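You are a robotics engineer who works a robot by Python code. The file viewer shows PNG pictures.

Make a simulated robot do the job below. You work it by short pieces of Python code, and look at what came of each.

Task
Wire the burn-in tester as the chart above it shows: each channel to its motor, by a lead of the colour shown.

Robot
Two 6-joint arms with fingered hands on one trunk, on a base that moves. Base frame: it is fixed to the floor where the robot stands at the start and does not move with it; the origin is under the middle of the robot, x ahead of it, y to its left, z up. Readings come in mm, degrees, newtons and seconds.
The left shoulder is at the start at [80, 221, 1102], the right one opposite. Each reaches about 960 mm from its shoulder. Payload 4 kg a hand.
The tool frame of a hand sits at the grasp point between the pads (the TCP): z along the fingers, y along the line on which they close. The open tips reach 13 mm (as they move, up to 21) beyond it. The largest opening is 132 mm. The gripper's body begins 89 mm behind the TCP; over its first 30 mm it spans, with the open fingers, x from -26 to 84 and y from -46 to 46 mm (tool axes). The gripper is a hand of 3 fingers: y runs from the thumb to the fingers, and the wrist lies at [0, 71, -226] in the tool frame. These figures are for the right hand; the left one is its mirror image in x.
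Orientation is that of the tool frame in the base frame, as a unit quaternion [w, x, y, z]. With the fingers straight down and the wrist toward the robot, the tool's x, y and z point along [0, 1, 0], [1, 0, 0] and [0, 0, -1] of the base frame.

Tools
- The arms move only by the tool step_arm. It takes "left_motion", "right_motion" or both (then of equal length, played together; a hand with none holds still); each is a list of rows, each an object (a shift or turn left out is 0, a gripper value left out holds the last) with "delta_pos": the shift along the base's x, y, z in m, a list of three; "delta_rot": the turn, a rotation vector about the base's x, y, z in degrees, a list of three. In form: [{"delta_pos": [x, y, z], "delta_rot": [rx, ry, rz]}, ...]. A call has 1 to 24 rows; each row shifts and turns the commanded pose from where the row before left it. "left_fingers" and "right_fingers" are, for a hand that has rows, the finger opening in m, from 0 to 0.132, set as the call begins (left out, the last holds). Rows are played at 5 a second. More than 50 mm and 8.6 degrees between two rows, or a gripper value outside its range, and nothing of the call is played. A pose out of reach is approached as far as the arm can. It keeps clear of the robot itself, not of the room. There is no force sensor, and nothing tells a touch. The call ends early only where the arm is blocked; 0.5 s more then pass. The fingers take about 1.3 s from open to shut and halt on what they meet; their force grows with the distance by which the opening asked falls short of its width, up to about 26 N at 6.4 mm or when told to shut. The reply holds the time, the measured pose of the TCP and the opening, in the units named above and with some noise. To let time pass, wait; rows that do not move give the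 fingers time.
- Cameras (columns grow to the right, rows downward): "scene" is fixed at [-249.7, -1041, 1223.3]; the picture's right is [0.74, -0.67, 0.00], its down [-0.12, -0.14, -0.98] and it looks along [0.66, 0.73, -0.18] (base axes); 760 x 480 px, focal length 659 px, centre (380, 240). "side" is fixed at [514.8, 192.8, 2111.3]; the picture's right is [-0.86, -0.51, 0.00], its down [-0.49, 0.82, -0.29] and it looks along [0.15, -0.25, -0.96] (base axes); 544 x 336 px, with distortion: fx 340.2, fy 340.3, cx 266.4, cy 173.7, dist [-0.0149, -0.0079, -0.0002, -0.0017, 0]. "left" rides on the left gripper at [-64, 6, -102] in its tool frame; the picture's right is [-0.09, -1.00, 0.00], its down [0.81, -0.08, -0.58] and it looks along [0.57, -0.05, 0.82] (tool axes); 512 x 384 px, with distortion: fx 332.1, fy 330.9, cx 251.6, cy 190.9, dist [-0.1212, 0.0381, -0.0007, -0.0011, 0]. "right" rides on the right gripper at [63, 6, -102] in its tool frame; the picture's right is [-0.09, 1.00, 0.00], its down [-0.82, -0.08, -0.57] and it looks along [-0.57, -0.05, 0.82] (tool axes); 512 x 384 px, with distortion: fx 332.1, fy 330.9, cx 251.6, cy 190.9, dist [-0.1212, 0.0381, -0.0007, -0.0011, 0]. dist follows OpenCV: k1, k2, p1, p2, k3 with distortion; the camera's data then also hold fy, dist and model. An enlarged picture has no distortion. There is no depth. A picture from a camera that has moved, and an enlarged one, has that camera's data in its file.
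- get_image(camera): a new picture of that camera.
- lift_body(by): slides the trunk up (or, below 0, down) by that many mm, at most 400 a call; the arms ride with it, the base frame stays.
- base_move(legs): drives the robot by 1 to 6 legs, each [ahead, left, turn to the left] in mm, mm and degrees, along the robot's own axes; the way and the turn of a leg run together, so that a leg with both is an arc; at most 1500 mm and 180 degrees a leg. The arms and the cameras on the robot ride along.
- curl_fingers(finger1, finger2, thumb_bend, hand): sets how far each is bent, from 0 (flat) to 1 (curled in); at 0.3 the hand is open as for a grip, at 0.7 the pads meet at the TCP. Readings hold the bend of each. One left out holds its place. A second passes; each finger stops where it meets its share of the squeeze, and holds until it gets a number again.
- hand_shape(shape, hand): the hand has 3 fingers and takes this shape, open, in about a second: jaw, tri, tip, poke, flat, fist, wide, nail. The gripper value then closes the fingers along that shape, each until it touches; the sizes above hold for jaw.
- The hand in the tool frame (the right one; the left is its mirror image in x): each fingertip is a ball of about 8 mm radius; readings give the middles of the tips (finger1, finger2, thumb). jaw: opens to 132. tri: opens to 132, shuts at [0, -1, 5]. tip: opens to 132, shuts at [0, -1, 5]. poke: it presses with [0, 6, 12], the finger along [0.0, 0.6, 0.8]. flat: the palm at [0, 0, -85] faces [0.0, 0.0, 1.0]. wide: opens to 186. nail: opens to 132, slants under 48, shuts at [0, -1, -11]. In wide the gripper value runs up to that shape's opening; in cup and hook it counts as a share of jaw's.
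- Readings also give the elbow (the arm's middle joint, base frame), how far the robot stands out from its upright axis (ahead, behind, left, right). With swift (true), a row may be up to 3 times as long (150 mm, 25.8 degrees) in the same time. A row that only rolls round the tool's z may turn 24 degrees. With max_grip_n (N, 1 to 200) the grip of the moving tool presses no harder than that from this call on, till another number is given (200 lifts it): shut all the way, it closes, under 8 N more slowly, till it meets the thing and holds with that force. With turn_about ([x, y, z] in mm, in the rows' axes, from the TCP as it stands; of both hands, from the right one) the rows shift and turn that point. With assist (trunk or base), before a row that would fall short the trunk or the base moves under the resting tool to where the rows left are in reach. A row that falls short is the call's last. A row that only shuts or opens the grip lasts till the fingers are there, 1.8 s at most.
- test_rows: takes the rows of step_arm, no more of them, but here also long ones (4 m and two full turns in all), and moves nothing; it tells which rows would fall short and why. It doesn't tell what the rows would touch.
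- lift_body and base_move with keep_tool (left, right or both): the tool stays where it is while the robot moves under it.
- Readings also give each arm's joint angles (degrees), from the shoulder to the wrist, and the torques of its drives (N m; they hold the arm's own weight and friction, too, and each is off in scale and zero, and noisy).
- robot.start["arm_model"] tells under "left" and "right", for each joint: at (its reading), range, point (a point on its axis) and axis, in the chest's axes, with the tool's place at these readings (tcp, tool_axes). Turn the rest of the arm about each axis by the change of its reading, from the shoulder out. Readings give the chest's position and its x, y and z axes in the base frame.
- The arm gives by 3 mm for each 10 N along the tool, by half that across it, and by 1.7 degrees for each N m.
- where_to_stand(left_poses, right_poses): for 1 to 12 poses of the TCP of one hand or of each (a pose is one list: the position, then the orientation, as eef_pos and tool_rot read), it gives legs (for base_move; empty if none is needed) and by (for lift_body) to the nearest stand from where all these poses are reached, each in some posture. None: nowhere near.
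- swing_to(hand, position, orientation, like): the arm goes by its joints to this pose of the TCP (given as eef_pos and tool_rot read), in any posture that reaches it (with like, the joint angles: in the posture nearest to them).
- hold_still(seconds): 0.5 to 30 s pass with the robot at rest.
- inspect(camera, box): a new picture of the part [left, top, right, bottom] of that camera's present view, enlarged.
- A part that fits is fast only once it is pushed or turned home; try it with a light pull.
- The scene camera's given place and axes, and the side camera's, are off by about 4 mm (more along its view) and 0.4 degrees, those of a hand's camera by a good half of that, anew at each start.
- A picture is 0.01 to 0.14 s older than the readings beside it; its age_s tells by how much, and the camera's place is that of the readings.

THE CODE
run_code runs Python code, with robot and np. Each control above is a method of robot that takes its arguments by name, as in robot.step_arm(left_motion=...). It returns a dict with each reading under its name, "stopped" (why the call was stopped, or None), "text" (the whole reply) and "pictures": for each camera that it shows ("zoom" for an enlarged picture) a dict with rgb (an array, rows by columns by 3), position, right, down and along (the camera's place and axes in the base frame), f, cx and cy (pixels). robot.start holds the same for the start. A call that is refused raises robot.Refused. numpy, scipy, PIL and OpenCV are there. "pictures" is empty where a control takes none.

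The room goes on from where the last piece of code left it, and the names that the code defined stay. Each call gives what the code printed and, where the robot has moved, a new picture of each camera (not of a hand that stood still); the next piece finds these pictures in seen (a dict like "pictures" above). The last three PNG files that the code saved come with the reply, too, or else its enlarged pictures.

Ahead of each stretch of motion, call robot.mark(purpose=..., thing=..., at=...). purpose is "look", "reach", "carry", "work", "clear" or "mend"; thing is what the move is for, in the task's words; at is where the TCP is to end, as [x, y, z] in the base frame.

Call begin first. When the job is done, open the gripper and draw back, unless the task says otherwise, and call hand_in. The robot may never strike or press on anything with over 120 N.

Request:
begin()

```text
The code runs in /workdir/runs/start0.
time: 0.0
left_eef_pos: [531.6, 686.3, 711.7]
left_tool_rot: [-0.003, 0.686, 0.684, 0.247]
left_gripper_width: 131.8
left_shape: jaw
left_bend: [0.3, 0.3, 0.3]
left_fingertips: [[-11.3, 74.6, 5.3], [12.2, 73.5, 5.2], [0.3, -75.3, 3.6]]
left_joint angles: [41.0, 37.2, 0.0, 77.6, -30.4, -115.3, -47.0]
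left_joint torques: [-0.59, 15.91, 0.35, 4.95, -0.16, 0.23, 0.07]
left_elbow: [274.2, 390.2, 825.8]
right_eef_pos: [274.3, -202.0, 1151.0]
right_tool_rot: [0.0, 0.707, 0.708, -0.001]
right_gripper_width: 131.7
right_shape: jaw
right_bend: [0.3, 0.3, 0.3]
right_fingertips: [[12.1, 73.4, 4.7], [-11.9, 73.9, 5.0], [-0.2, -75.3, 4.4]]
right_joint angles: [-4.0, 76.6, 0.0, 128.8, -2.8, 114.8, 1.9]
right_joint torques: [1.47, 15.92, 0.33, -1.37, 0.12, -0.68, -0.03]
right_elbow: [453.2, -195.1, 1051.3]
trunk travel left (down, up): [-354.0, 486.0]
robot x, y, heading: [-0.4, -0.4, 0.4]
stands out: [616.0, 290.0, 706.0, 296.0]
chest position: [3.4, 0.7, 1101.3]
chest axes: [[1.0, 0.0, -0.0029], [0.0, 1.0, -0.0012], [0.0029, 0.0012, 1.0]]
at 0 s; pictures: scene, right, left, side
```

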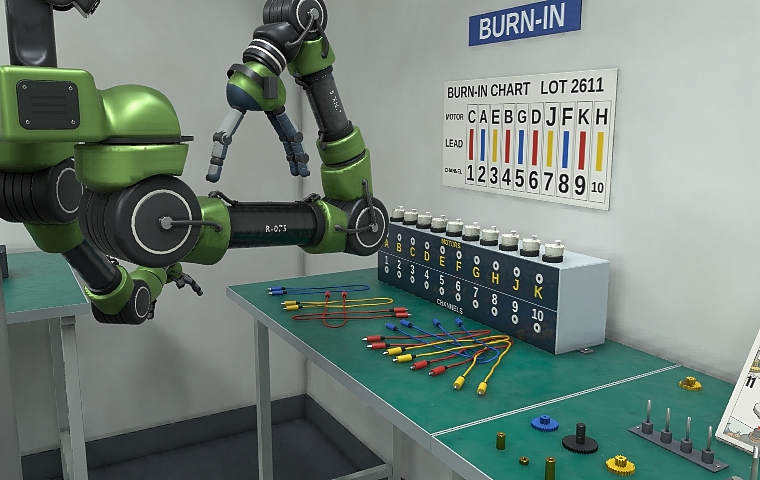

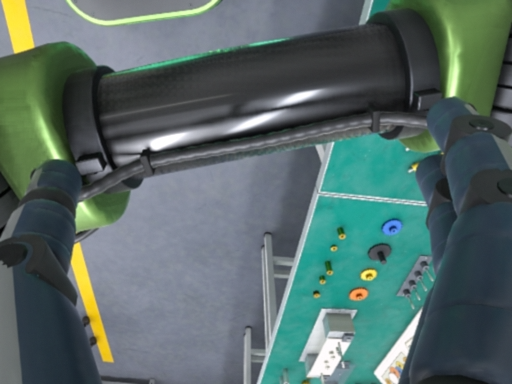

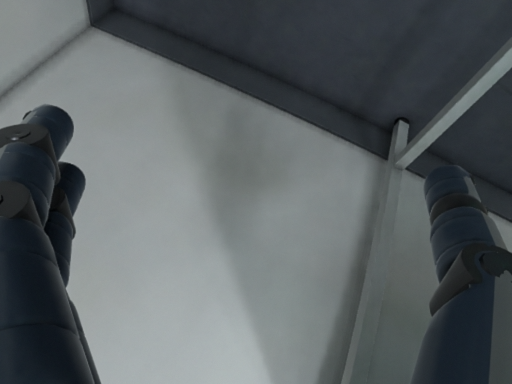

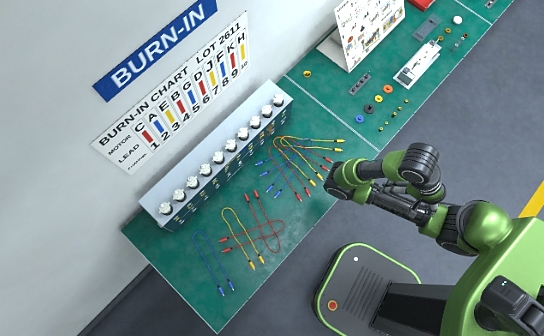

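```python
import numpy as np, cv2
from PIL import Image
print(robot.start.keys())
print(robot.start['arm_model'])
for k,v in robot.start['pictures'].items():
    print(k,{a:(b if a!='rgb' else b.shape) for a,b in v.items()})
r=robot.inspect(camera='scene',box=[430,55,630,215])
Image.fromarray(r['pictures']['zoom']['rgb']).save('chart.png')
print(r['text'])
print({a:(b if a!='rgb' else b.shape) for a,b in r['pictures']['zoom'].items()})
r=robot.inspect(camera='scene',box=[370,195,620,365])
Image.fromarray(r['pictures']['zoom']['rgb']).save('tester.png')
r=robot.inspect(camera='scene',box=[255,270,525,410])
Image.fromarray(r['pictures']['zoom']['rgb']).save('leads.png')
```

```text
dict_keys(['stopped', 'text', 'time', 'left_eef_pos', 'left_tool_rot', 'left_gripper_width', 'left_shape', 'left_bend', 'left_fingertips', 'left_joint angles', 'left_joint torques', 'left_elbow', 'right_eef_pos', 'right_tool_rot', 'right_gripper_width', 'right_shape', 'right_bend', 'right_fingertips', 'right_joint angles', 'right_joint torques', 'right_elbow', 'trunk travel left (down, up)', 'robot x, y, heading', 'stands out', 'chest position', 'chest axes', 'pictures', 'arm_model'])
{'left': {'at': [40.98, 37.22, 0.0, 77.61, -30.36, -115.33, -46.97], 'range': [[-107.0, 107.0], [-66.0, 124.0], [0.0, 0.0], [2.0, 147.0], [-164.0, 164.0], [-115.0, 115.0], [-172.0, 172.0]], 'point': [[76.5, 219.4, 104.2], [76.8, 219.5, 0.6], [128.4, 264.3, -88.8], [271.6, 388.4, -274.3], [358.6, 464.0, -262.4], [517.6, 602.3, -164.2], [493.6, 623.7, -226.3]], 'axis': [[-0.0029, -0.0012, 1.0], [0.6558, -0.7549, 0.001], [0.0, 0.0, 0.0], [0.6558, -0.7549, 0.001], [-0.6839, -0.5947, -0.4226], [0.7274, -0.5117, -0.4572], [0.343, -0.3061, 0.8881]], 'slides': [False, False, False, False, False, False, False], 'tcp': [528.0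, 684.9, -385.5], 'tool_axes': [[-0.0619, 0.936, 0.3465], [0.9385, -0.0636, 0.3394], [0.3398, 0.3462, -0.8745]]}, 'right': {'at': [-4.0, 76.56, 0.0, 128.81, -2.83, 114.78, 1.87], 'range': [[-107.0, 107.0], [-66.0, 124.0], [0.0, 0.0], [2.0, 147.0], [-164.0, 164.0], [-115.0, 115.0], [-172.0, 172.0]], 'point': [[76.5, -222.2, 103.7], [76.8, -222.1, 0.1], [186.0, -214.5, -25.7], [449.5, -196.0, -49.0], [436.6, -197.0, 66.1], [336.6, -204.2, 276.0], [291.9, -204.2, 222.1]], 'axis': [[0.0029, 0.0012, -1.0], [0.0697, -0.9976, -0.001], [0.0, 0.0, 0.0], [0.0697, -0.9976, -0.001], [-0.4301, -0.0309, 0.9023], [0.0252, -0.9994, -0.0222], [-0.6391, 0.001, -0.7691]], 'slides': [False, False, False, False, False, False, False], 'tcp': [267.0, -203.9, 50.0], 'tool_axes': [[-0.0001, 1.0, 0.0013], [1.0, 0.0001, 0.0048], [0.0048, 0.0013, -1.0]]}}
scene {'position': array([ -249.7, -1041. ,  1223.3]), 'right': array([ 0.742 , -0.6704,  0.    ]), 'down': array([-0.1222, -0.1352, -0.9833]), 'along': array([ 0.6592,  0.7296, -0.1822]), 'f': 659.4, 'cx': 380.0, 'cy': 240.0, 'age_s': 0.022, 'rgb': (480, 760, 3)}
right {'position': array([ 280.6, -137. , 1252.5]), 'right': array([ 9.955e-01, -9.430e-02, -4.000e-04]), 'down': array([-0.0769, -0.8131,  0.5771]), 'along': array([-0.0548, -0.5746, -0.8166]), 'f': 332.1, 'cx': 251.6, 'cy': 190.9, 'fy': 330.9, 'dist': array([-0.1212,  0.0381, -0.0007, -0.0011,  0.    ]), 'model': 'radial', 'age_s': 0.033, 'rgb': (384, 512, 3)}
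left {'position': array([507.4, 591.2, 782.4]), 'right': array([-0.9307, -0.024 , -0.3649]), 'down': array([-0.3126,  0.5701,  0.7597]), 'along': array([ 0.1899,  0.8212, -0.5381]), 'f': 332.1, 'cx': 251.6, 'cy': 190.9, 'fy': 330.9, 'dist': array([-0.1212,  0.0381, -0.0007, -0.0011,  0.    ]), 'model': 'radial', 'age_s': 0.027, 'rgb': (384, 512, 3)}
side {'position': array([ 514.8,  192.8, 2111.3]), 'right': array([-0.8603, -0.5098,  0.    ]), 'down': array([-0.4877,  0.8231, -0.291 ]), 'along': array([ 0.1483, -0.2503, -0.9567]), 'f': 340.2, 'cx': 266.4, 'cy': 173.7, 'fy': 340.3, 'dist': array([-0.0149, -0.0079, -0.0002, -0.0017,  0.    ]), 'model': 'radial', 'age_s': 0.045, 'rgb': (336, 544, 3)}
3.00 times; it has an f, cx and cy of its own
{'position': array([ -249.7, -1041. ,  1223.3]), 'right': array([ 0.742 , -0.6704,  0.    ]), 'down': array([-0.1222, -0.1352, -0.9833]), 'along': array([ 0.6592,  0.7296, -0.1822]), 'f': 1978.2, 'cx': -70.0, 'cy': 555.0, 'age_s': 0.022, 'rgb': (480, 760, 3)}
at 0 s; pictures: chart.png, tester.png, leads.png
```

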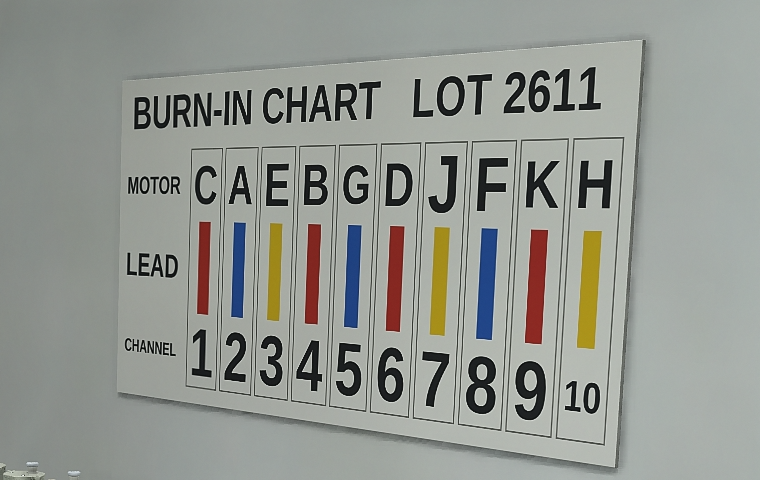

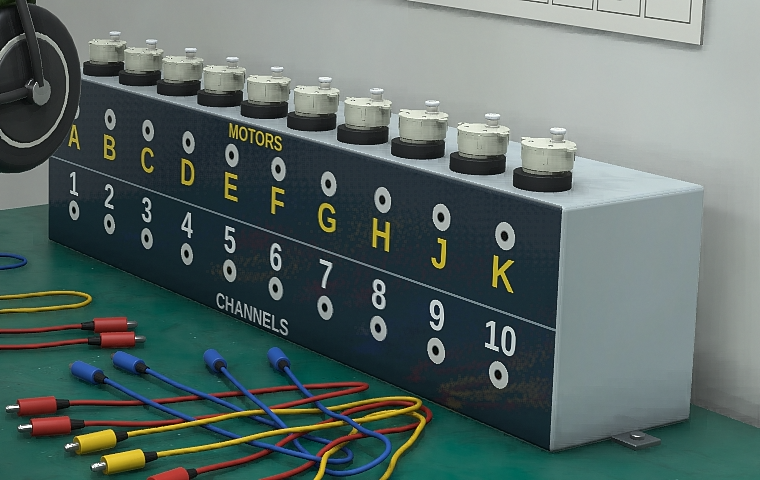

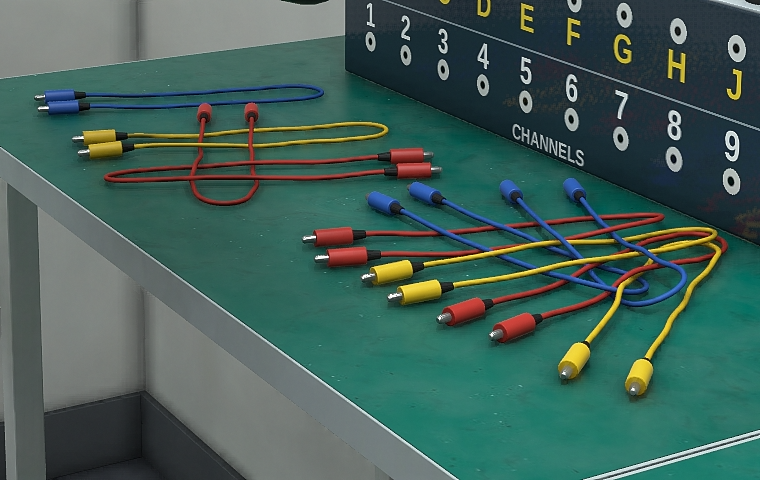

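```python
Z={}
def zoom(cam,box,name):
    r=robot.inspect(camera=cam,box=box)
    p=r['pictures']['zoom']; Z[name]=p
    Image.fromarray(p['rgb']).save(name+'.png')
    print(name,r['text'],p['f'],p['cx'],p['cy'],p['rgb'].shape)
    return p
zoom('side',[110,70,370,336],'s_all')
zoom('side',[180,185,300,305],'s_l')
zoom('side',[245,120,355,215],'s_r')
```

```text
s_all 1.24 times; it has an f, cx and cy of its own 423.4 304.7 129.3 (333, 544, 3)
s_l 2.76 times; it has an f, cx and cy of its own 940.0 344.8 -31.2 (333, 544, 3)
s_r 3.50 times; it has an f, cx and cy of its own 1189.4 154.0 187.9 (333, 544, 3)
at 0 s; pictures: s_all.png, s_l.png, s_r.png
```

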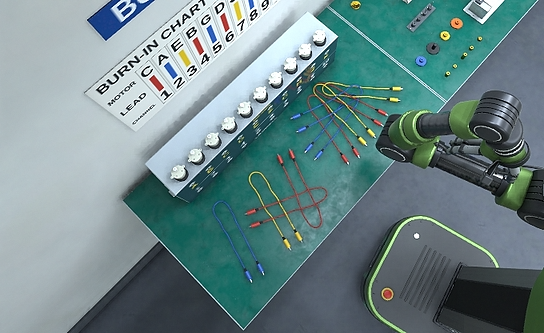

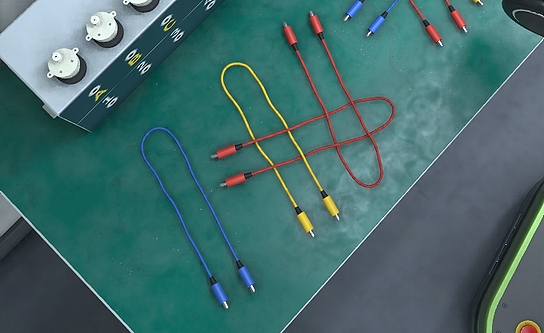

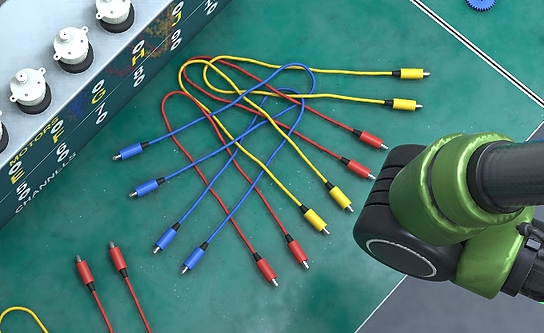

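```python
def ray(p,u,v):
    u=np.asarray(u,float);v=np.asarray(v,float)
    if 'dist' in p and p['dist'] is not None:
        K=np.array([[p['f'],0,p['cx']],[0,p.get('fy',p['f']),p['cy']],[0,0,1.]])
        q=cv2.undistortPointsIter(np.array([[[u,v]]],float),K,np.array(p['dist'],float),None,None,(cv2.TERM_CRITERIA_COUNT,50,0))[0,0]
        x,y=q
    else:
        x=(u-p['cx'])/p['f'];y=(v-p['cy'])/p.get('fy',p['f'])
    d=x*np.array(p['right'])+y*np.array(p['down'])+np.array(p['along'])
    return np.array(p['position'],float),d/np.linalg.norm(d)
def proj(p,X):
    d=np.asarray(X,float)-np.array(p['position'])
    R=np.array([p['right'],p['down'],p['along']])
    c=d@np.linalg.inv(R)
    x=c[...,0]/c[...,2];y=c[...,1]/c[...,2]
    if 'dist' in p and p['dist'] is not None:
        k1,k2,p1,p2,k3=p['dist'];r2=x*x+y*y
        s=1+k1*r2+k2*r2*r2+k3*r2**3
        x,y=x*s+2*p1*x*y+p2*(r2+2*x*x),y*s+p1*(r2+2*y*y)+2*p2*x*y
    return np.stack([p['f']*x+p['cx'],p.get('fy',p['f'])*y+p['cy']],-1)
def tri(*obs):
    A=np.zeros((3,3));b=np.zeros(3);rs=[]
    for p,u,v in obs:
        o,d=ray(p,u,v);M=np.eye(3)-np.outer(d,d);A+=M;b+=M@o;rs.append((o,M))
    X=np.linalg.solve(A,b)
    return X,[round(float(np.linalg.norm(M@(X-o))),1) for o,M in rs]
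def onz(p,u,v,z):
    o,d=ray(p,u,v);return o+d*(z-o[2])/d[2]
def onplane(p,u,v,P0,n):
    o,d=ray(p,u,v);return o+d*((P0-o)@n)/(d@n)
np.set_printoptions(precision=1,suppress=True,linewidth=160)
zoom('scene',[260,275,420,345],'c_l')
zoom('scene',[355,305,525,405],'c_r')
zoom('scene',[372,222,502,312],'c_t1')
```

```text
c_l 4.75 times; it has an f, cx and cy of its own 3132.1 570.0 -92.5 (480, 760, 3)
c_r 4.47 times; it has an f, cx and cy of its own 2947.9 111.8 -274.1 (480, 760, 3)
c_t1 5.33 times; it has an f, cx and cy of its own 3516.8 76.0 96.0 (480, 760, 3)
at 0 s; pictures: c_l.png, c_r.png, c_t1.png
```

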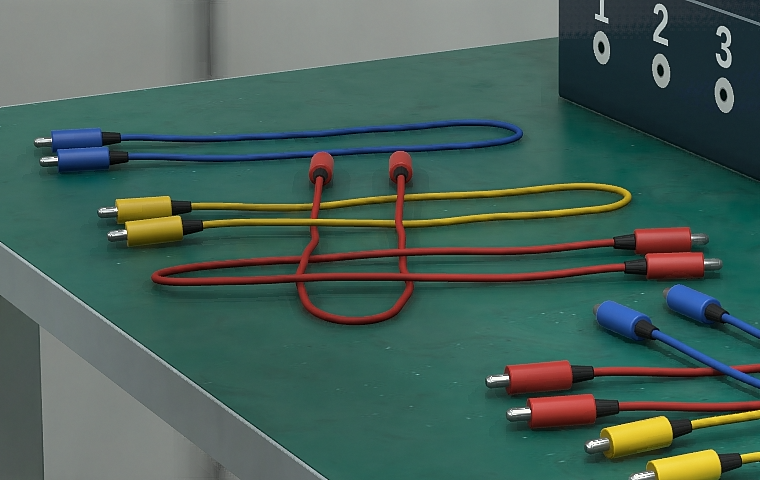

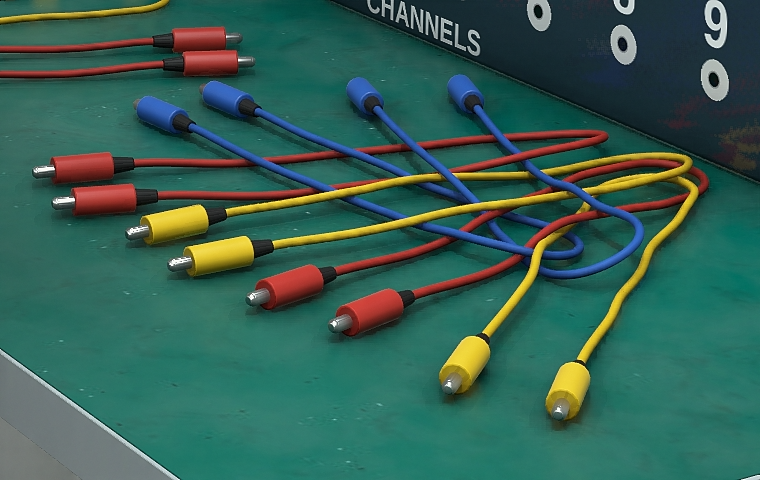

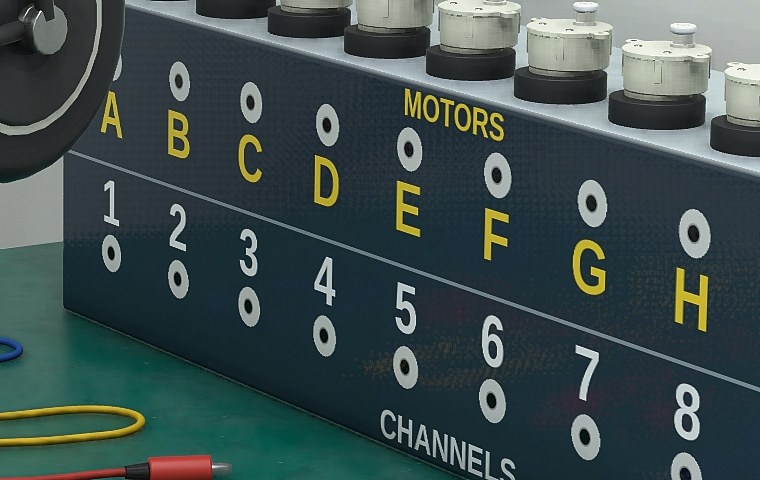

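```python
zoom('scene',[460,250,620,360],'c_t2')
zoom('side',[135,160,235,240],'s_t1')
zoom('side',[210,80,310,180],'s_t2')
```

```text
c_t2 4.36 times; it has an f, cx and cy of its own 2877.4 -318.2 -43.6 (480, 760, 3)
s_t1 4.16 times; it has an f, cx and cy of its own 1414.1 610.4 56.7 (333, 544, 3)
s_t2 3.33 times; it has an f, cx and cy of its own 1131.2 292.9 311.8 (333, 544, 3)
at 0 s; pictures: c_t2.png, s_t1.png, s_t2.png
```

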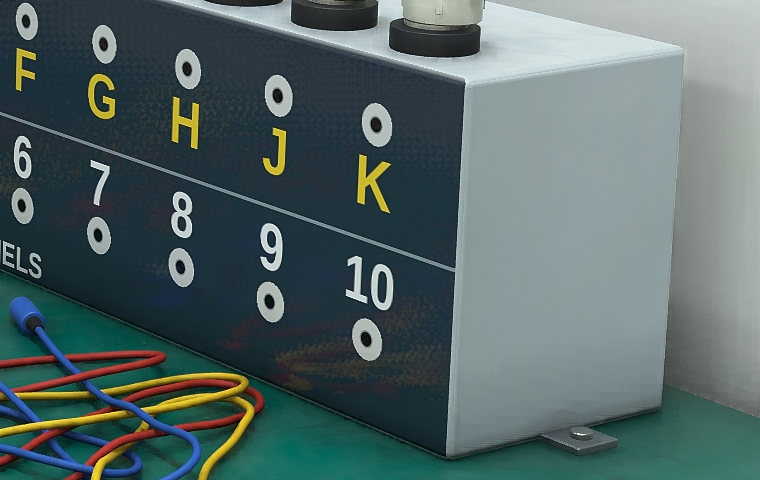

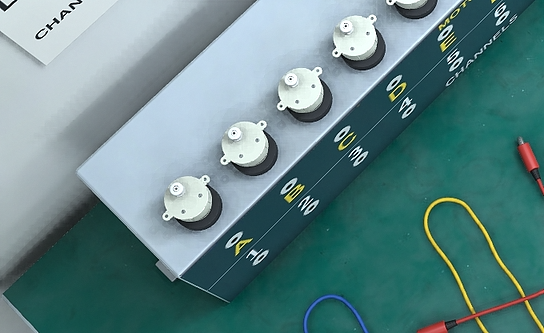

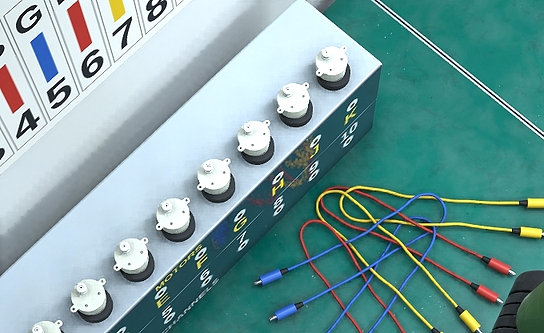

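```python
c1,c2,s1,s2,cl,cr,sl,sr=[Z[k] for k in ['c_t1','c_t2','s_t1','s_t2','c_l','c_r','s_l','s_r']]
obs={'B':((c1,179,80),(s1,288,186)),'C':((c1,251,102),(s1,342,134)),'D':((c1,327,124),(s1,393,84)),'E':((c1,409,148),(s1,445,33)),
'1':((c1,111,253),(s1,261,257)),'2':((c1,178,279),(s1,311,208)),'3':((c1,249,306),(s1,360,159)),'4':((c1,324,336),(s1,408,111)),'5':((c1,405,367),(s1,454,64)),
'K':((c2,376,124),(s2,351,106)),'J':((c2,278,95),(s2,315,143)),'H':((c2,187,69),(s2,278,179)),'G':((c2,104,44),(s2,240,216)),
'10':((c2,367,339),(s2,346,143)),'9':((c2,270,301),(s2,312,175)),'8':((c2,181,266),(s2,277,209)),'7':((c2,98,235),(s2,242,245)),
'corner top R':((c2,466,83),(s2,381,64)),'corner bot R':((c2,448,457),(s2,371,129)),'corner bot L':((c1,64,307),(s1,229,303)),
'b1':((cl,77,139),(sl,218,292)),'b2':((cl,84,158),(sl,245,277)),'y1':((cl,144,209),(sl,305,222)),'y2':((cl,155,232),(sl,330,205)),
'r1':((cl,321,166),(sl,226,152)),'r2':((cl,400,164),(sl,235,180)),'r3':((cl,663,240),(sl,290,35)),'r4':((cl,675,265),(sl,316,25)),
'r5':((cr,82,168),(sr,265,269)),'r6':((cr,105,199),(sr,297,252)),'y3':((cr,174,224),(sr,315,220)),'y4':((cr,219,256),(sr,340,197)),
'r7':((cr,290,286),(sr,359,169)),'r8':((cr,369,312),(sr,371,140)),'y5':((cr,465,364),(sr,404,104)),'y6':((cr,568,390),(sr,412,74)),
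'b3':((cr,160,114),(sr,166,238)),'b4':((cr,227,99),(sr,194,258)),'b5':((cr,364,94),(sr,146,187)),'b6':((cr,464,92),(sr,130,151))}
for k,o in obs.items():
    print(k,*tri(*o))
```

```text
B [871.9 124.3 932.2] [3.0, 3.0]
C [858.   63.1 931.9] [2.8, 2.8]
D [845.    3.4 932. ] [2.6, 2.6]
E [831.  -58.3 932.6] [2.9, 2.9]
1 [884.9 184.8 836.8] [3.1, 3.1]
2 [871.7 124.5 836.6] [2.7, 2.7]
3 [858.5  63.7 836.9] [2.8, 2.8]
4 [845.2   3.  836.8] [3.1, 3.1]
5 [832.7 -57.2 836.8] [3.3, 3.3]
K [ 764.4 -360.6  932.8] [2.7, 2.7]
J [ 777.1 -300.   932.4] [2.0, 2.0]
H [ 790.2 -240.   932.3] [2.5, 2.5]
G [ 803.6 -179.8  932.4] [2.5, 2.5]
10 [ 765.5 -359.5  837. ] [2.0, 2.0]
9 [ 778.9 -300.   837.8] [3.2, 3.2]
8 [ 792.5 -239.6  838. ] [3.5, 3.5]
7 [ 805.  -179.   837.5] [3.2, 3.2]
corner top R [ 754.9 -409.8  960.9] [3.5, 3.5]
corner bot R [ 755.2 -408.7  799.9] [2.1, 2.1]
corner bot L [897.7 234.2 798.3] [2.6, 2.6]
b1 [632.6 319.7 802.7] [2.3, 2.3]
b2 [612.9 285.1 802.7] [1.3, 1.3]
y1 [581.1 184.7 803. ] [1.3, 1.3]
y2 [563.3 148.7 802.9] [1.8, 1.8]
r1 [705.1 172.5 808.1] [21.6, 21.6]
r2 [707.7 174.5 802. ] [18.0, 18.0]
r3 [732.3 -23.  803.7] [2.7, 2.7]
r4 [708.5 -54.8 803.4] [2.1, 2.1]
r5 [ 559.5 -129.5  803.4] [2.3, 2.3]
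r6 [ 538.8 -165.8  803.7] [1.2, 1.2]
y3 [ 538.8 -208.6  804.5] [1.7, 1.7]
y4 [ 527.1 -247.1  804.5] [1.8, 1.8]
r7 [ 524.5 -288.4  804.5] [1.3, 1.3]
r8 [ 528.7 -326.6  804.3] [1.8, 1.8]
y5 [ 516.1 -385.4  805.4] [1.9, 1.9]
y6 [ 525.6 -424.4  805. ] [1.5, 1.5]
b3 [661.1 -93.4 801.2] [18.7, 18.7]
b4 [ 646.  -109.1  807.8] [13.0, 13.0]
b5 [ 723.5 -143.1  805.4] [2.8, 2.8]
b6 [ 761.8 -171.1  804.9] [2.9, 2.9]
at 0 s; pictures: none, as the robot has not moved
```

```python
zoom('scene',[170,0,370,190],'hand')
zoom('scene',[420,318,520,378],'cross1')
zoom('side',[262,128,332,184],'cross2')
```

```text
hand 2.53 times; it has an f, cx and cy of its own 1665.8 657.9 606.3 (480, 760, 3)
cross1 7.60 times; it has an f, cx and cy of its own 5011.4 -304.0 -580.8 (480, 760, 3)
cross2 5.93 times; it has an f, cx and cy of its own 2018.2 90.0 271.6 (333, 544, 3)
at 0 s; pictures: hand.png, cross1.png, cross2.png
```

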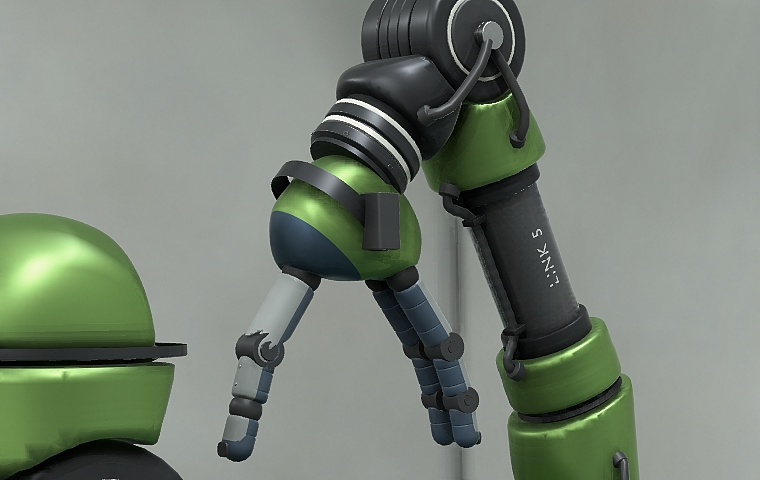

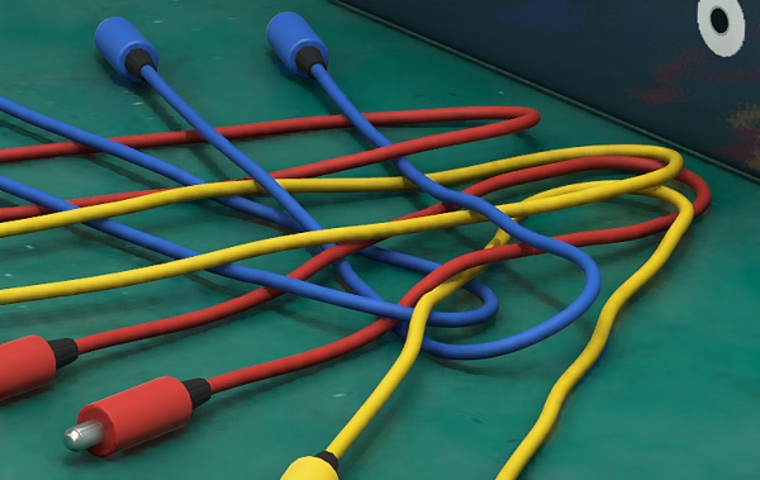

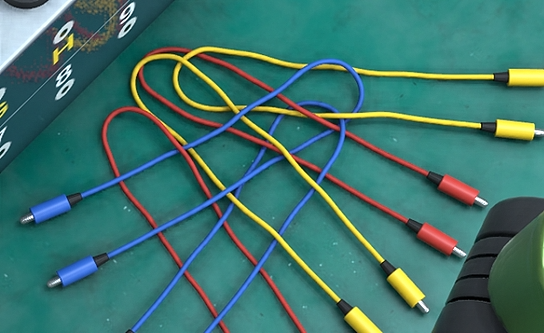

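```python
from scipy.spatial.transform import Rotation as Rot
from scipy.optimize import least_squares
AM=robot.start['arm_model']
IDX=[0,1,3,4,5,6]
def rodr(a,t):
    K=np.array([[0,-a[2],a[1]],[a[2],0,-a[0]],[-a[1],a[0],0]])
    return np.eye(3)+np.sin(t)*K+(1-np.cos(t))*K@K
_M={}
for h in AM:
    m=AM[h]
    ax=[np.array(m['axis'][i])/np.linalg.norm(m['axis'][i]) for i in IDX]
    U,_,Vt=np.linalg.svd(np.array(m['tool_axes']).T)
    _M[h]=dict(at=np.array(m['at'])[IDX],ax=ax,pt=[np.array(m['point'][i]) for i in IDX],tcp=np.array(m['tcp']),R=U@Vt,
               lo=np.array(m['range'])[IDX,0],hi=np.array(m['range'])[IDX,1])
def fk(h,q,full=False):
    m=_M[h];R=np.eye(3);t=np.zeros(3);P=[];A=[]
    for i in range(6):
        P.append(R@m['pt'][i]+t);A.append(R@m['ax'][i])
        Ri=rodr(m['ax'][i],np.radians(q[i]-m['at'][i]));ti=m['pt'][i]-Ri@m['pt'][i]
        t=R@ti+t;R=R@Ri
    if full: return R@m['tcp']+t,R@m['R'],P,A
    return R@m['tcp']+t,R@m['R']
def ik1(h,p,R,q0,it=60):
    q=np.array(q0,float)
    for k in range(it):
        pp,RR,P,A=fk(h,q,True)
        e=np.r_[(p-pp)/300,Rot.from_matrix(R@RR.T).as_rotvec()]
        if np.linalg.norm(e)<1e-4: return q,True
        J=np.array([np.r_[np.cross(A[i],pp-P[i])/300,A[i]] for i in range(6)]).T
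        dq=np.linalg.solve(J.T@J+1e-4*np.eye(6),J.T@e)
        mx=np.abs(dq).max()
        if mx>0.5:dq*=0.5/mx
        q=q+np.degrees(dq)
    return q,False
def margin(h,q):
    m=_M[h];return np.minimum(q-m['lo'],m['hi']-q).min()
def ikall(h,p,R):
    sols=[]
    for q5 in (-120,-40,40,120):
        for q6 in (-60,60):
            q,ok=ik1(h,p,R,[0,50,70,q5,q6,0],40)
            if ok:
                q=(q+180)%360-180
                if not any(np.abs(q-s).max()<1 for s in sols) and q[2]>0 and abs(q[0])<110: sols.append(q)
    return sorted(sols,key=lambda q:-margin(h,q))
def quat2R(q): return Rot.from_quat([q[1],q[2],q[3],q[0]]).as_matrix()
def R2quat(R):
    q=Rot.from_matrix(R).as_quat();return [q[3],q[0],q[1],q[2]]
for h in ('left','right'):
    q=np.array(robot.start[h+'_joint angles'])[IDX]
    p,R=fk(h,q);C=np.array(robot.start['chest axes']).T
    print(h,C@p+robot.start['chest position'],robot.start[h+'_eef_pos'])
UP=np.array([0,0,1.])
# plug poses: centre + pin direction from two zooms at the table height
ZP=804
pl={'b1':(sl,(212,280),(226,306)),'b2':(sl,(238,264),(252,291)),'y1':(sl,(298,209),(312,236)),'y2':(sl,(323,193),(338,219)),
'r1':(sl,(241,146),(211,157)),'r2':(sl,(250,175),(220,185)),'r3':(sl,(296,48),(285,23)),'r4':(sl,(322,38),(310,11)),
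'r5':(sr,(255,254),(276,285)),'r6':(sr,(287,236),(307,267)),'y3':(sr,(302,207),(328,234)),'y4':(sr,(327,184),(352,211)),
'r7':(sr,(342,160),(374,179)),'r8':(sr,(354,132),(387,148)),'y5':(sr,(385,102),(422,106)),'y6':(sr,(392,74),(429,74)),
'b3':(sr,(178,224),(155,252)),'b4':(sr,(206,244),(183,272)),'b5':(sr,(163,179),(130,196)),'b6':(sr,(147,144),(114,158))}
PL={}
for k,(p,a,b) in pl.items():
    A=onz(p,*a,ZP);B=onz(p,*b,ZP);d=B-A
    PL[k]=((A+B)/2,np.degrees(np.arctan2(d[1],d[0])))
    print(k,(A+B)/2,round(PL[k][1]),round(np.linalg.norm(d)))
```

```text
left [530.  685.3 713.2] [531.6, 686.3, 711.7]
right [ 270.6 -203.3 1150.9] [274.3, -202.0, 1151.0]
b1 [632.6 318.7 804. ] 152 38
b2 [613.6 284.9 804. ] 151 39
y1 [581.9 184.5 804. ] 149 40
y2 [563.5 148.5 804. ] 152 40
r1 [724.1 159.4 804. ] 51 43
r2 [692.8 185.3 804. ] 49 43
r3 [733.4 -24.5 804. ] -35 40
r4 [710.5 -56.8 804. ] -36 43
r5 [ 560.6 -130.7  804. ] 153 42
r6 [ 540.1 -167.   804. ] 151 42
y3 [ 539.9 -209.4  804. ] 162 43
y4 [ 528.8 -247.7  804. ] 161 42
r7 [ 526.2 -288.4  804. ] 178 43
r8 [ 530.5 -327.7  804. ] -177 42
y5 [ 517.9 -387.1  804. ] -156 43
y6 [ 528.1 -425.2  804. ] -149 44
b3 [ 675.  -105.4  804. ] 82 42
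b4 [ 636.  -101.5  804. ] 82 42
b5 [ 725.1 -145.3  804. ] 59 43
b6 [ 763.7 -173.8  804. ] 55 42
at 0 s; pictures: none, as the robot has not moved
```

```python
def toolR(h,yaw,tilt,cam='rear'):
    p=np.array([np.cos(np.radians(yaw)),np.sin(np.radians(yaw)),0]);t=np.radians(tilt)
    z=np.sin(t)*p-np.cos(t)*UP
    f=np.cos(t)*p+np.sin(t)*UP
    s=-1 if (h=='right')==(cam=='rear') else 1
    x=s*f
    return np.array([x,np.cross(z,x),z]).T
PYAW=-12.4
N=np.array([np.cos(np.radians(PYAW)),np.sin(np.radians(PYAW)),0]);U=np.array([N[1],-N[0],0])
S1=np.array([885.,184.8,837.])
def sock(i,upper=False): return S1+U*62*(i-1)+UP*(95 if upper else 0)
def best(h,p,R,chest,hd=0):
    C=rodr(UP,np.radians(hd))
    s=ikall(h,C.T@(p-chest),C.T@R)
    return s
import time
t0=time.time()
for lift in (0,200):
  chest=np.array([3,0,1101.+lift])
  for h in ('right','left'):
    for cam in ('rear','front'):
        tilt=25 if cam=='rear' else 45
        out=[]
        for k in ['b1','y2','r1','r3','r5','r7','y6','b3','b6']:
            s=best(h,PL[k][0],toolR(h,PL[k][1],tilt,cam),chest)
            out.append('%s:%s'%(k,round(margin(h,s[0])) if s else None))
        for i in (1,5,10):
            for up in (0,1):
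                s=best(h,sock(i,up)-20*N,toolR(h,PYAW,tilt,cam),chest)
                out.append('S%d%s:%s'%(i,'u' if up else '',round(margin(h,s[0])) if s else None))
        print(lift,h,cam,' '.join(out))
print(time.time()-t0)
```

```text
0 right rear b1:None y2:20 r1:33 r3:-10 r5:-2 r7:-27 y6:-49 b3:17 b6:35 S1:None S1u:None S5:10 S5u:5 S10:11 S10u:5
0 right front b1:None y2:None r1:21 r3:39 r5:-43 r7:-23 y6:6 b3:-24 b6:-5 S1:None S1u:13 S5:45 S5u:35 S10:26 S10u:17
0 left rear b1:-31 y2:-31 r1:-18 r3:24 r5:-4 r7:25 y6:None b3:None b6:None S1:32 S1u:25 S5:23 S5u:17 S10:None S10u:None
0 left front b1:4 y2:-13 r1:35 r3:20 r5:None r7:None y6:None b3:33 b6:None S1:29 S1u:23 S5:40 S5u:32 S10:26 S10u:33
200 right rear b1:None y2:26 r1:38 r3:None r5:16 r7:-9 y6:-22 b3:11 b6:40 S1:None S1u:None S5:None S5u:None S10:31 S10u:21
200 right front b1:None y2:None r1:18 r3:31 r5:None r7:-5 y6:21 b3:None b6:None S1:None S1u:None S5:60 S5u:58 S10:46 S10u:36
200 left rear b1:None y2:-11 r1:None r3:47 r5:None r7:None y6:None b3:None b6:None S1:None S1u:37 S5:None S5u:None S10:None S10u:None
200 left front b1:None y2:7 r1:24 r3:37 r5:None r7:None y6:None b3:None b6:None S1:22 S1u:38 S5:45 S5u:50 S10:None S10u:None
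11.981607437133789
at 0 s; pictures: none, as the robot has not moved
```

```python
S0=robot.start['pictures']
sd=S0['side'];sc=S0['scene']
for nm,o in {'corner':((sd,218,333),(sc,226,287)),'seam front':((sd,380,151),(sc,432,434))}.items(): print(nm,*tri(*o))
O=S1.copy();O[2]=798
def bench(X): 
    d=np.asarray(X)-O;return np.array([d@N,d@U,d[2]])
for uv in [(218,333),(300,240),(380,151),(122,229)]: X=onz(sd,*uv,798);print(uv,X,bench(X))
for uv in [(315,305),(330,270),(345,245),(420,280)]:
    for z in (200,300): print(uv,z,onz(sd,*uv,z))
zoom('scene',[200,280,520,480],'legs')
zoom('side',[280,200,544,336],'base')
```

```text
corner [562.7 445.8 794.8] [2.6, 2.6]
seam front [ 363.1 -471.3  801.1] [2.2, 2.2]
(218, 333) [564.8 443.9 798. ] [-368.4 -184.3   -0. ]
(300, 240) [473.4  11.1 798. ] [-364.7  258.     0. ]
(380, 151) [ 364.3 -474.5  798. ] [-367.   755.7    0. ]
(122, 229) [1083.1  324.1  798. ] [ 163.5 -178.6    0. ]
(315, 305) 200 [221.5 184.2 200. ]
(315, 305) 300 [236.8 184.6 300. ]
(330, 270) 200 [236.2 -13.9 200. ]
(330, 270) 300 [250.8  -3.1 300. ]
(345, 245) 200 [ 226.5 -174.4  200. ]
(345, 245) 300 [ 241.6 -155.2  300. ]
(420, 280) 200 [-208.6 -214.5  200. ]
(420, 280) 300 [-170.7 -193.2  300. ]
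legs 2.38 times; it has an f, cx and cy of its own 1566.1 427.5 -90.0 (480, 760, 3)
base 2.00 times; it has an f, cx and cy of its own 681.9 -27.3 -25.5 (333, 544, 3)
at 0 s; pictures: legs.png, base.png
```

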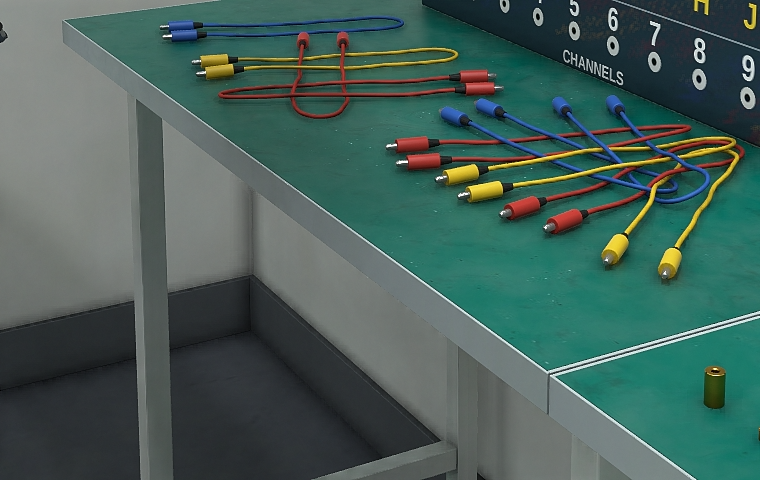

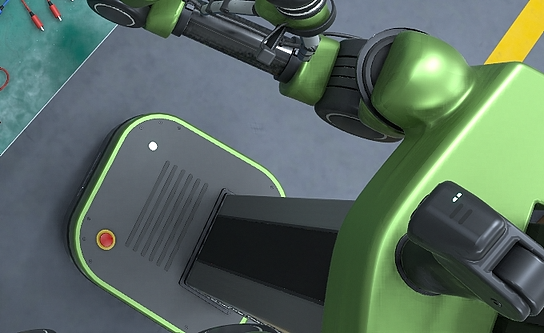

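```python
def track(h,poses,q0,chest,C):
    q=np.array(q0,float);Q=[];E=[]
    for p,R in poses:
        q2,ok=ik1(h,C.T@(p-chest),C.T@R,q,15)
        if not ok or np.abs(q2-q).max()>60: return None
        q=q2;Q.append(q)
        _,_,P,_=fk(h,q,True);E.append(C@P[2]+chest)
    return np.array(Q),np.array(E)
def wrap(a): return (a+180)%360-180
def evalpair(h,k,i,up,tilt,cam,chest,C,seeds=None):
    ps=sock(i,up)-15*N;pp,yw=PL[k]
    R=toolR(h,PYAW,tilt,cam)
    res=[]
    sols=[]
    for q5,q6 in ((-60,60),(60,60),(60,-60),(-60,-60)):
        q,ok=ik1(h,C.T@(ps-chest),C.T@R,[0,50,70,q5,q6,0],40)
        q=wrap(q)
        if ok and margin(h,q)>0 and not any(np.abs(q-s).max()<1 for s in sols): sols.append(q)
    d=wrap(yw-PYAW)
    for q in sols:
        for dd in ([d] if abs(d)<120 else [d,d-360*np.sign(d)]):
            poses=[(ps+(pp-ps)*s,toolR(h,PYAW+dd*s,tilt,cam)) for s in np.linspace(0,1,11)]
            t=track(h,poses,q,chest,C)
            if t is None: continue
            Q,E=t
            mg=min(margin(h,x) for x in Q)
            res.append((min(mg,np.abs(Q[:,4]).min()),round(dd),np.sign(q[4]),E[:,2].min()))
    return max(res) if res else (-99,0,0,0)
def stand(n0,u0,hd,lift):
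    p=O+N*n0+U*u0;p[2]=1101+lift
    return p,rodr(UP,np.radians(PYAW+hd))
for k in PL: print(k,bench(PL[k][0]),round(wrap(PL[k][1]-PYAW)))
LT=[('b1',2,0),('y2',3,0),('r1',1,0),('r3',4,0),('y1',5,1),('b2',1,1)]
RT=[('r5',6,0),('y4',7,0),('r8',9,0),('y6',10,0),('b3',5,0),('b6',8,0),('r6',4,1),('r7',10,1)]
t0=time.time()
for h,T,us in (('left',LT,(100,280)),('right',RT,(280,450))):
  for cam,tilt in (('rear',25),):
    for u0 in us:
      for n0 in (-680,-580):
        for lift in (200,330):
            ch,C=stand(n0,u0,0,lift)
            r=[evalpair(h,k,i,up,tilt,cam,ch,C) for k,i,up in T]
            print(h,cam,u0,n0,lift,' '.join('%s:%d(%d,%d)'%(t[0],x[0],x[1],x[2]) for t,x in zip(T,r)))
print(time.time()-t0)
```

```text
b1 [-275.2  -76.6    6. ] 164
b2 [-286.6  -39.5    6. ] 163
y1 [-295.9   65.4    6. ] 162
y2 [-306.2  104.4    6. ] 164
r1 [-151.7   59.4    6. ] 63
r2 [-187.8   40.7    6. ] 61
r3 [-103.1  237.     6. ] -23
r4 [-118.5  273.4    6. ] -23
r5 [-249.1  377.7    6. ] 165
r6 [-261.3  417.7    6. ] 164
y3 [-252.4  459.1    6. ] 175
y4 [-255.   498.9    6. ] 173
r7 [-248.8  539.2    6. ] -170
r8 [-236.1  576.7    6. ] -165
y5 [-235.7  637.4    6. ] -144
y6 [-217.6  672.4    6. ] -137
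b3 [-142.8  328.6    6. ] 94
b4 [-181.8  333.1    6. ] 94
b5 [-85.3 356.7   6. ] 71
b6 [-41.5 376.3   6. ] 67
left rear 100 -680 200 b1:-33(164,-1) y2:-26(164,-1) r1:-25(63,1) r3:13(-23,1) y1:-29(162,-1) b2:-39(163,-1)
left rear 100 -680 330 b1:-10(164,-1) y2:-62(-196,1) r1:-1(63,-1) r3:-99(0,0) y1:-99(0,0) b2:-18(163,-1)
left rear 100 -580 200 b1:-39(164,-1) y2:-35(164,-1) r1:-34(63,1) r3:1(-23,1) y1:-99(0,0) b2:-99(0,0)
left rear 100 -580 330 b1:-18(164,-1) y2:-13(164,-1) r1:-13(63,-1) r3:17(-23,1) y1:-18(162,-1) b2:-26(163,-1)
left rear 280 -680 200 b1:-35(164,-1) y2:-36(164,-1) r1:-20(63,1) r3:16(-23,1) y1:-41(162,-1) b2:-40(163,-1)
left rear 280 -680 330 b1:-13(164,-1) y2:-14(164,-1) r1:-2(63,1) r3:31(-23,-1) y1:-19(162,-1) b2:-19(163,-1)
left rear 280 -580 200 b1:-41(164,-1) y2:-41(164,-1) r1:-26(63,1) r3:9(-23,1) y1:-99(0,0) b2:-45(163,-1)
left rear 280 -580 330 b1:-19(164,-1) y2:-20(164,-1) r1:-8(63,1) r3:23(-23,1) y1:-26(162,-1) b2:-24(163,-1)
right rear 280 -680 200 r5:-26(-195,-1) y4:-31(-187,-1) r8:-33(-165,-1) y6:-33(-137,-1) b3:6(94,-1) b6:19(67,-1) r6:-31(-196,-1) r7:-38(-170,-1)
right rear 280 -680 330 r5:-61(165,1) y4:-7(-187,-1) r8:-10(-165,-1) y6:-10(-137,-1) b3:-1(94,-1) b6:34(67,-1) r6:-61(164,1) r7:-17(-170,-1)
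right rear 280 -580 200 r5:-36(-195,-1) y4:-39(-187,-1) r8:-40(-165,-1) y6:-39(-137,-1) b3:2(94,-1) b6:13(67,-1) r6:-99(0,0) r7:-45(-170,-1)
right rear 280 -580 330 r5:-14(-195,-1) y4:-18(-187,-1) r8:-19(-165,-1) y6:-17(-137,-1) b3:3(94,-1) b6:28(67,-1) r6:-22(-196,-1) r7:-25(-170,-1)
right rear 450 -680 200 r5:-41(165,-1) y4:-20(-187,-1) r8:-29(-165,-1) y6:-33(-137,-1) b3:-99(0,0) b6:13(67,-1) r6:-99(0,0) r7:-36(-170,-1)
right rear 450 -680 330 r5:-99(0,0) y4:-99(0,0) r8:-3(-165,-1) y6:-10(-137,-1) b3:-99(0,0) b6:30(67,-1) r6:-99(0,0) r7:-15(-170,-1)
right rear 450 -580 200 r5:-22(-195,-1) y4:-32(-187,-1) r8:-37(-165,-1) y6:-40(-137,-1) b3:4(94,-1) b6:3(67,1) r6:-22(-196,-1) r7:-45(-170,-1)
right rear 450 -580 330 r5:-49(165,-1) y4:-8(-187,-1) r8:-16(-165,-1) y6:-18(-137,-1) b3:-99(0,0) b6:17(67,-1) r6:-99(0,0) r7:-25(-170,-1)
12.892725467681885
at 0 s; pictures: none, as the robot has not moved
```

```python
def ikmain(h,p,R,chest,C,seed=None):
    bestq=None
    for s in ([seed] if seed is not None else [])+[[0,30,40,0,-80,j] for j in (0,110,-110)]:
        q,ok=ik1(h,C.T@(p-chest),C.T@R,s,40)
        q=wrap(q)
        if ok and q[2]>0 and abs(q[0])<110:
            if q[4]>0: q=wrap(q+np.array([0,0,0,180,-2*q[4],180]))
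            return q
    return None
I3=np.eye(3)
for tilt in (20,30):
  for lift in (200,300,400):
    for r in (300,400,500,600):
        ch=np.array([0,0,1101.+lift]);out=[]
        for z,yaws in ((804,(-60,-30,0,30,60,90,120,150,165,180,195,210,225)),(932,(-30,0,30))):
            for yw in yaws:
                q=ikmain('right',np.array([77+r,-222,z]),toolR('right',yw,tilt),ch,I3)
                out.append('%4d'%margin('right',q) if q is not None else '   .')
            out.append(' |')
        print(tilt,lift,r,''.join(out))
```

```text
20 200 300  -27  -9  14  12  12   1  20   3  -4 -12 -20 -27 -33 | -23  -3  -4 |
20 200 400  -23  -5  15  24  23  -3  22   7   0  -8 -15 -22 -28 | -18   0  10 |
20 200 500  -17   0  19  38  24  -5  22  14   6   0  -7 -13 -18 | -13   4  19 |
20 200 600   -4   6  25  43  26  -4  27  26   8   .   .   .   . |  -5  11  26 |
20 300 300  -14   2  26  28  19  11  33  15   6   0  -7 -13 -18 | -12  10   8 |
20 300 400  -10   5  28  39  23   4  32  19  11   3  -2  -8 -13 |  -8  12  21 |
20 300 500   -3  10  31  52  25   2  33  26  19  14  10   7   4 |  -3  16  34 |
20 300 600    .  20  37  57  27   4  36   .   .   .   .   .   . |   3  21  39 |
20 400 300    0  15  38  41  19  22  45  27  19  12   7   2  -1 |   0  23  23 |
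20 400 400    5  18  40  55  24  15  45  32  25  19  14  10   7 |   2  24  35 |
20 400 500   14  25  44  67  27  14  44   .   .   .   .   .   . |   7  27  48 |
20 400 600    .   .  22  40  31   .   .   .   .   .   .   .   . |  16  33  53 |
30 200 300  -26  -5  14  11  11   4  16  -1  -9 -16 -23 -30 -35 | -18  -2  -6 |
30 200 400  -21   0  24  22  19  -1  20   4  -3 -11 -18 -24 -30 | -12   8   7 |
30 200 500  -14   3  27  37  22  -3  21  11   4  -1  -6 -11 -16 |  -7  12  23 |
30 200 600   -3  10  32  51  24  -1  28   .   .   .   .   .   . |  -1  18  33 |
30 300 300  -13   5  31  28   3  16  27   9   2  -4 -11 -16 -20 |  -8  10   7 |
30 300 400   -8   9  36  38  14   9  32  15   7   1  -4  -9 -13 |  -3  21  18 |
30 300 500   -1  14  39  52  19   7  34  25   8   .   .   .   . |   1  24  33 |
30 300 600    .  23  43  66  20  11   .   .   .   .   .   .   . |   7  28  47 |
30 400 300    1  17  42  38  -7  30  38  22  15   9   4   0  -2 |   2  26  23 |
30 400 400    6  21  47  52   6  23  44  29  25  12   .   .   . |   6  33  33 |
30 400 500    .  28  50  67  12  24  -1   .   .   .   .   .   . |  11  35  47 |
30 400 600    .   .  35  46   9   .   .   .   .   .   .   .   . |  19  40  62 |
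at 0 s; pictures: none, as the robot has not moved
```

```python
X=onz(Z['legs'],252,332,0);print('room corner',X,bench(X))
X=onz(Z['legs'],0,388,0);print('left wall',X,bench(X))
for uv in [(90,303),(60,253),(0,314)]:
    X=onz(sc,*uv,798);print('other bench',X,bench(X))
print('robot',bench([0,0,0]))
L0=S0['left']
for uv in [(92,26),(388,160),(401,122)]:
    X=onz(L0,*uv,0);print(uv,X,bench(X))
# stands for the whole job, end poses only
def mg(h,p,yw,tilt,ch,C):
    q=ikmain(h,p,toolR(h,yw,tilt),ch,C)
    return -99 if q is None else int(margin(h,q))
for h,u0s in (('right',(-150,-50,200,300,400)),('left',(150,250,350))):
  for u0 in u0s:
    for n0,lift in ((-700,380),(-740,350)):
        ch,C=stand(n0,u0,0,lift)
        print(h,u0,n0,lift,' '.join('%s:%d'%(k,m) for k in PL if (m:=mg(h,PL[k][0],PL[k][1],20,ch,C))>0))
        print('     low',[mg(h,sock(i)-12*N,PYAW,20,ch,C) for i in range(1,11)],'up',[mg(h,sock(i,1)-12*N,PYAW,20,ch,C) for i in range(1,11)])
```

```text
room corner [1236.1 1060.8    0. ] [ 154.8 -931.  -798. ]
left wall [ 813.9 1169.     0. ] [-280.8 -945.9 -798. ]
other bench [245.  516.9 798. ] [-696.4 -186.9    0. ]
other bench [ 376.3 1179.1  798. ] [-710.4 -861.8    0. ]
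other bench [ 67.1 559.3 798. ] [-879.3 -190.1    0. ]
robot [-824.7  370.5 -798. ]
(92, 26) [1365.6 1146.4    0. ] [  262.9 -1042.4  -798. ]
(388, 160) [ 331.9 1366.3   -0. ] [ -793.9 -1035.2  -798. ]
(401, 122) [ 350.2 1209.6   -0. ] [-742.4 -886.  -798. ]
right -150 -700 380 b1:33 b2:30 y1:20 y2:15 r1:22 r2:31 r3:40 r4:43 b3:30 b4:44
     low [36, 42, 45, 44, 41, 32, -99, -99, -99, -99] up [28, 31, 35, 40, 44, 50, 52, 40, -99, -99]
right -150 -740 350 b1:30 b2:27 y1:18 y2:13 r1:23 r2:30 r3:39 r4:41 b3:24 b4:42
     low [24, 33, 37, 36, 31, 14, -99, -99, -99, -99] up [28, 31, 35, 39, 44, 49, 43, 27, -99, -99]
right -50 -700 380 b1:43 b2:40 y1:30 y2:24 r1:47 r2:56 r3:32 r4:34 r5:14 r6:15 b3:37 b4:38 b5:15 b6:20
     low [-99, 29, 39, 44, 45, 43, 38, 27, -99, -99] up [25, 26, 29, 33, 37, 41, 46, 52, 48, 33]
right -50 -740 350 b1:39 b2:36 y1:27 y2:21 r1:43 r2:51 r3:31 r4:32 r5:14 r6:16 b3:33 b4:33 b5:11
     low [-99, -99, 29, 35, 37, 34, 27, -99, -99, -99] up [27, 27, 29, 33, 36, 41, 46, 49, 38, -99]
right 200 -700 380 b2:28 y1:38 y2:41 r1:49 r2:53 r4:21 r5:23 r6:20 y3:13 y4:11 r7:5 r8:6 y5:6 b3:1 b5:18 b6:23
     low [-99, -99, -99, -99, -99, 29, 39, 44, 45, 43] up [-99, -99, -99, 25, 25, 26, 29, 32, 37, 41]
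right 200 -740 350 b2:24 y1:38 y2:41 r1:47 r2:52 r4:22 r5:21 r6:19 y3:12 y4:10 r7:4 r8:6 b5:18 b6:22
     low [-99, -99, -99, -99, -99, -99, 29, 35, 37, 35] up [-99, -99, -99, 16, 27, 27, 29, 32, 36, 41]
right 300 -700 380 y1:36 y2:37 r5:32 r6:29 y3:20 y4:18 r7:8 r8:6 y6:4 b3:2 b4:4 b5:40 b6:45
     low [-99, -99, -99, -99, -99, -99, -99, 34, 41, 45] up [-99, -99, -99, -99, 17, 25, 25, 27, 30, 34]
right 300 -740 350 y1:33 y2:37 r5:30 r6:27 y3:18 y4:16 r7:7 r8:5 y6:6 b3:1 b4:3 b5:37 b6:42
     low [-99, -99, -99, -99, -99, -99, -99, 19, 32, 36] up [-99, -99, -99, -99, -99, 28, 27, 28, 30, 34]
right 400 -700 380 r5:42 r6:39 y3:29 y4:26 r7:15 r8:11 y5:2 y6:2 b3:22 b4:26 b5:49 b6:35
     low [-99, -99, -99, -99, -99, -99, -99, -99, 25, 37] up [-99, -99, -99, -99, -99, -99, 26, 24, 26, 28]
right 400 -740 350 r5:39 r6:36 y3:26 y4:24 r7:13 r8:10 y6:1 b3:18 b4:21 b5:45 b6:27
     low [-99, -99, -99, -99, -99, -99, -99, -99, -99, 26] up [-99, -99, -99, -99, -99, -99, -99, 27, 27, 29]
left 150 -700 380 b1:5 b2:6 y1:14 y2:18 r1:14 r2:3 r3:24
     low [36, 23, -99, -99, -99, -99, -99, -99, -99, -99] up [28, 25, 25, 27, -99, -99, -99, -99, -99, -99]
left 150 -740 350 b1:3 b2:4 y1:11 y2:15 r2:2 r3:13
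     low [24, -99, -99, -99, -99, -99, -99, -99, -99, -99] up [29, 27, 27, -99, -99, -99, -99, -99, -99, -99]
left 250 -700 380 b1:1 b2:1 y1:6 y2:10 r1:7 r2:3 r3:46 r4:43
     low [44, 41, 33, -99, -99, -99, -99, -99, -99, -99] up [34, 30, 27, 25, 25, -99, -99, -99, -99, -99]
left 250 -740 350 y1:3 y2:6 r1:7 r2:2 r3:46 r4:43
     low [36, 31, 15, -99, -99, -99, -99, -99, -99, -99] up [34, 30, 28, 27, 28, -99, -99, -99, -99, -99]
left 350 -700 380 b1:2 y2:2 r1:10 r2:8 r3:51 r4:48 r5:28 r6:31 y3:36 y4:18 r7:21
     low [43, 45, 43, 38, 27, -99, -99, -99, -99, -99] up [41, 36, 32, 29, 26, 25, 26, -99, -99, -99]
left 350 -740 350 b1:1 r1:9 r2:6 r3:50 r4:47 r5:26 r6:29 y3:29
     low [35, 37, 35, 27, -99, -99, -99, -99, -99, -99] up [40, 36, 32, 29, 27, 27, -99, -99, -99, -99]
at 0 s; pictures: none, as the robot has not moved
```

```python
for n_ in (-350,-330,-300):
    print(bench(onplane(sc,262,340,O+N*n_,N)))
def show(r,keys=None):
    print('stopped:',r['stopped'],'t',r['time'])
    for k in r:
        if k in('stopped','text','pictures','time'):continue
        if keys is None or any(s in k for s in keys): print(' ',k,r[k])
robot.mark(purpose='reach',thing='leads on the bench',at=[274,-202,1151])
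r=robot.lift_body(by=360,keep_tool='right');show(r,['eef','chest pos','joint ang'])
r=robot.hand_shape(shape='tip',hand='right');show(r,['right_'])
ST=r
zoom('scene',[170,40,370,200],'hand')
```

```text
[-350.    10.7  -90.4]
[-330.   -47.1 -111.3]
[-300.  -133.8 -142.5]
stopped: None t 0.8
  left_eef_pos [532.4, 685.6, 715.7]
  left_joint angles [41.0, 37.3, 0.0, 77.5, -30.4, -115.4, -47.0]
  right_eef_pos [274.0, -202.5, 1150.8]
  right_joint angles [-4.0, 76.1, 0.0, 129.2, -2.8, 114.8, 1.9]
  chest position [3.2, 1.8, 1104.1]
stopped: None t 1.6
  right_eef_pos [274.2, -202.4, 1150.8]
  right_tool_rot [0.0, 0.707, 0.708, -0.001]
  right_gripper_width 131.7
  right_shape tip
  right_bend [0.3, 0.3, 0.3]
  right_fingertips [[12.1, 73.4, 4.7], [-11.9, 73.9, 5.0], [-0.2, -75.3, 4.4]]
  right_joint angles [-4.0, 76.1, 0.0, 129.2, -2.8, 114.8, 1.9]
  right_joint torques [1.96, 16.38, 0.42, -1.43, 0.1, -0.69, -0.11]
  right_elbow [452.1, -192.7, 1049.1]
hand 3.00 times; it has an f, cx and cy of its own 1978.2 710.0 600.0 (480, 760, 3)
at 2 s; pictures: scene, left, side, hand.png
```

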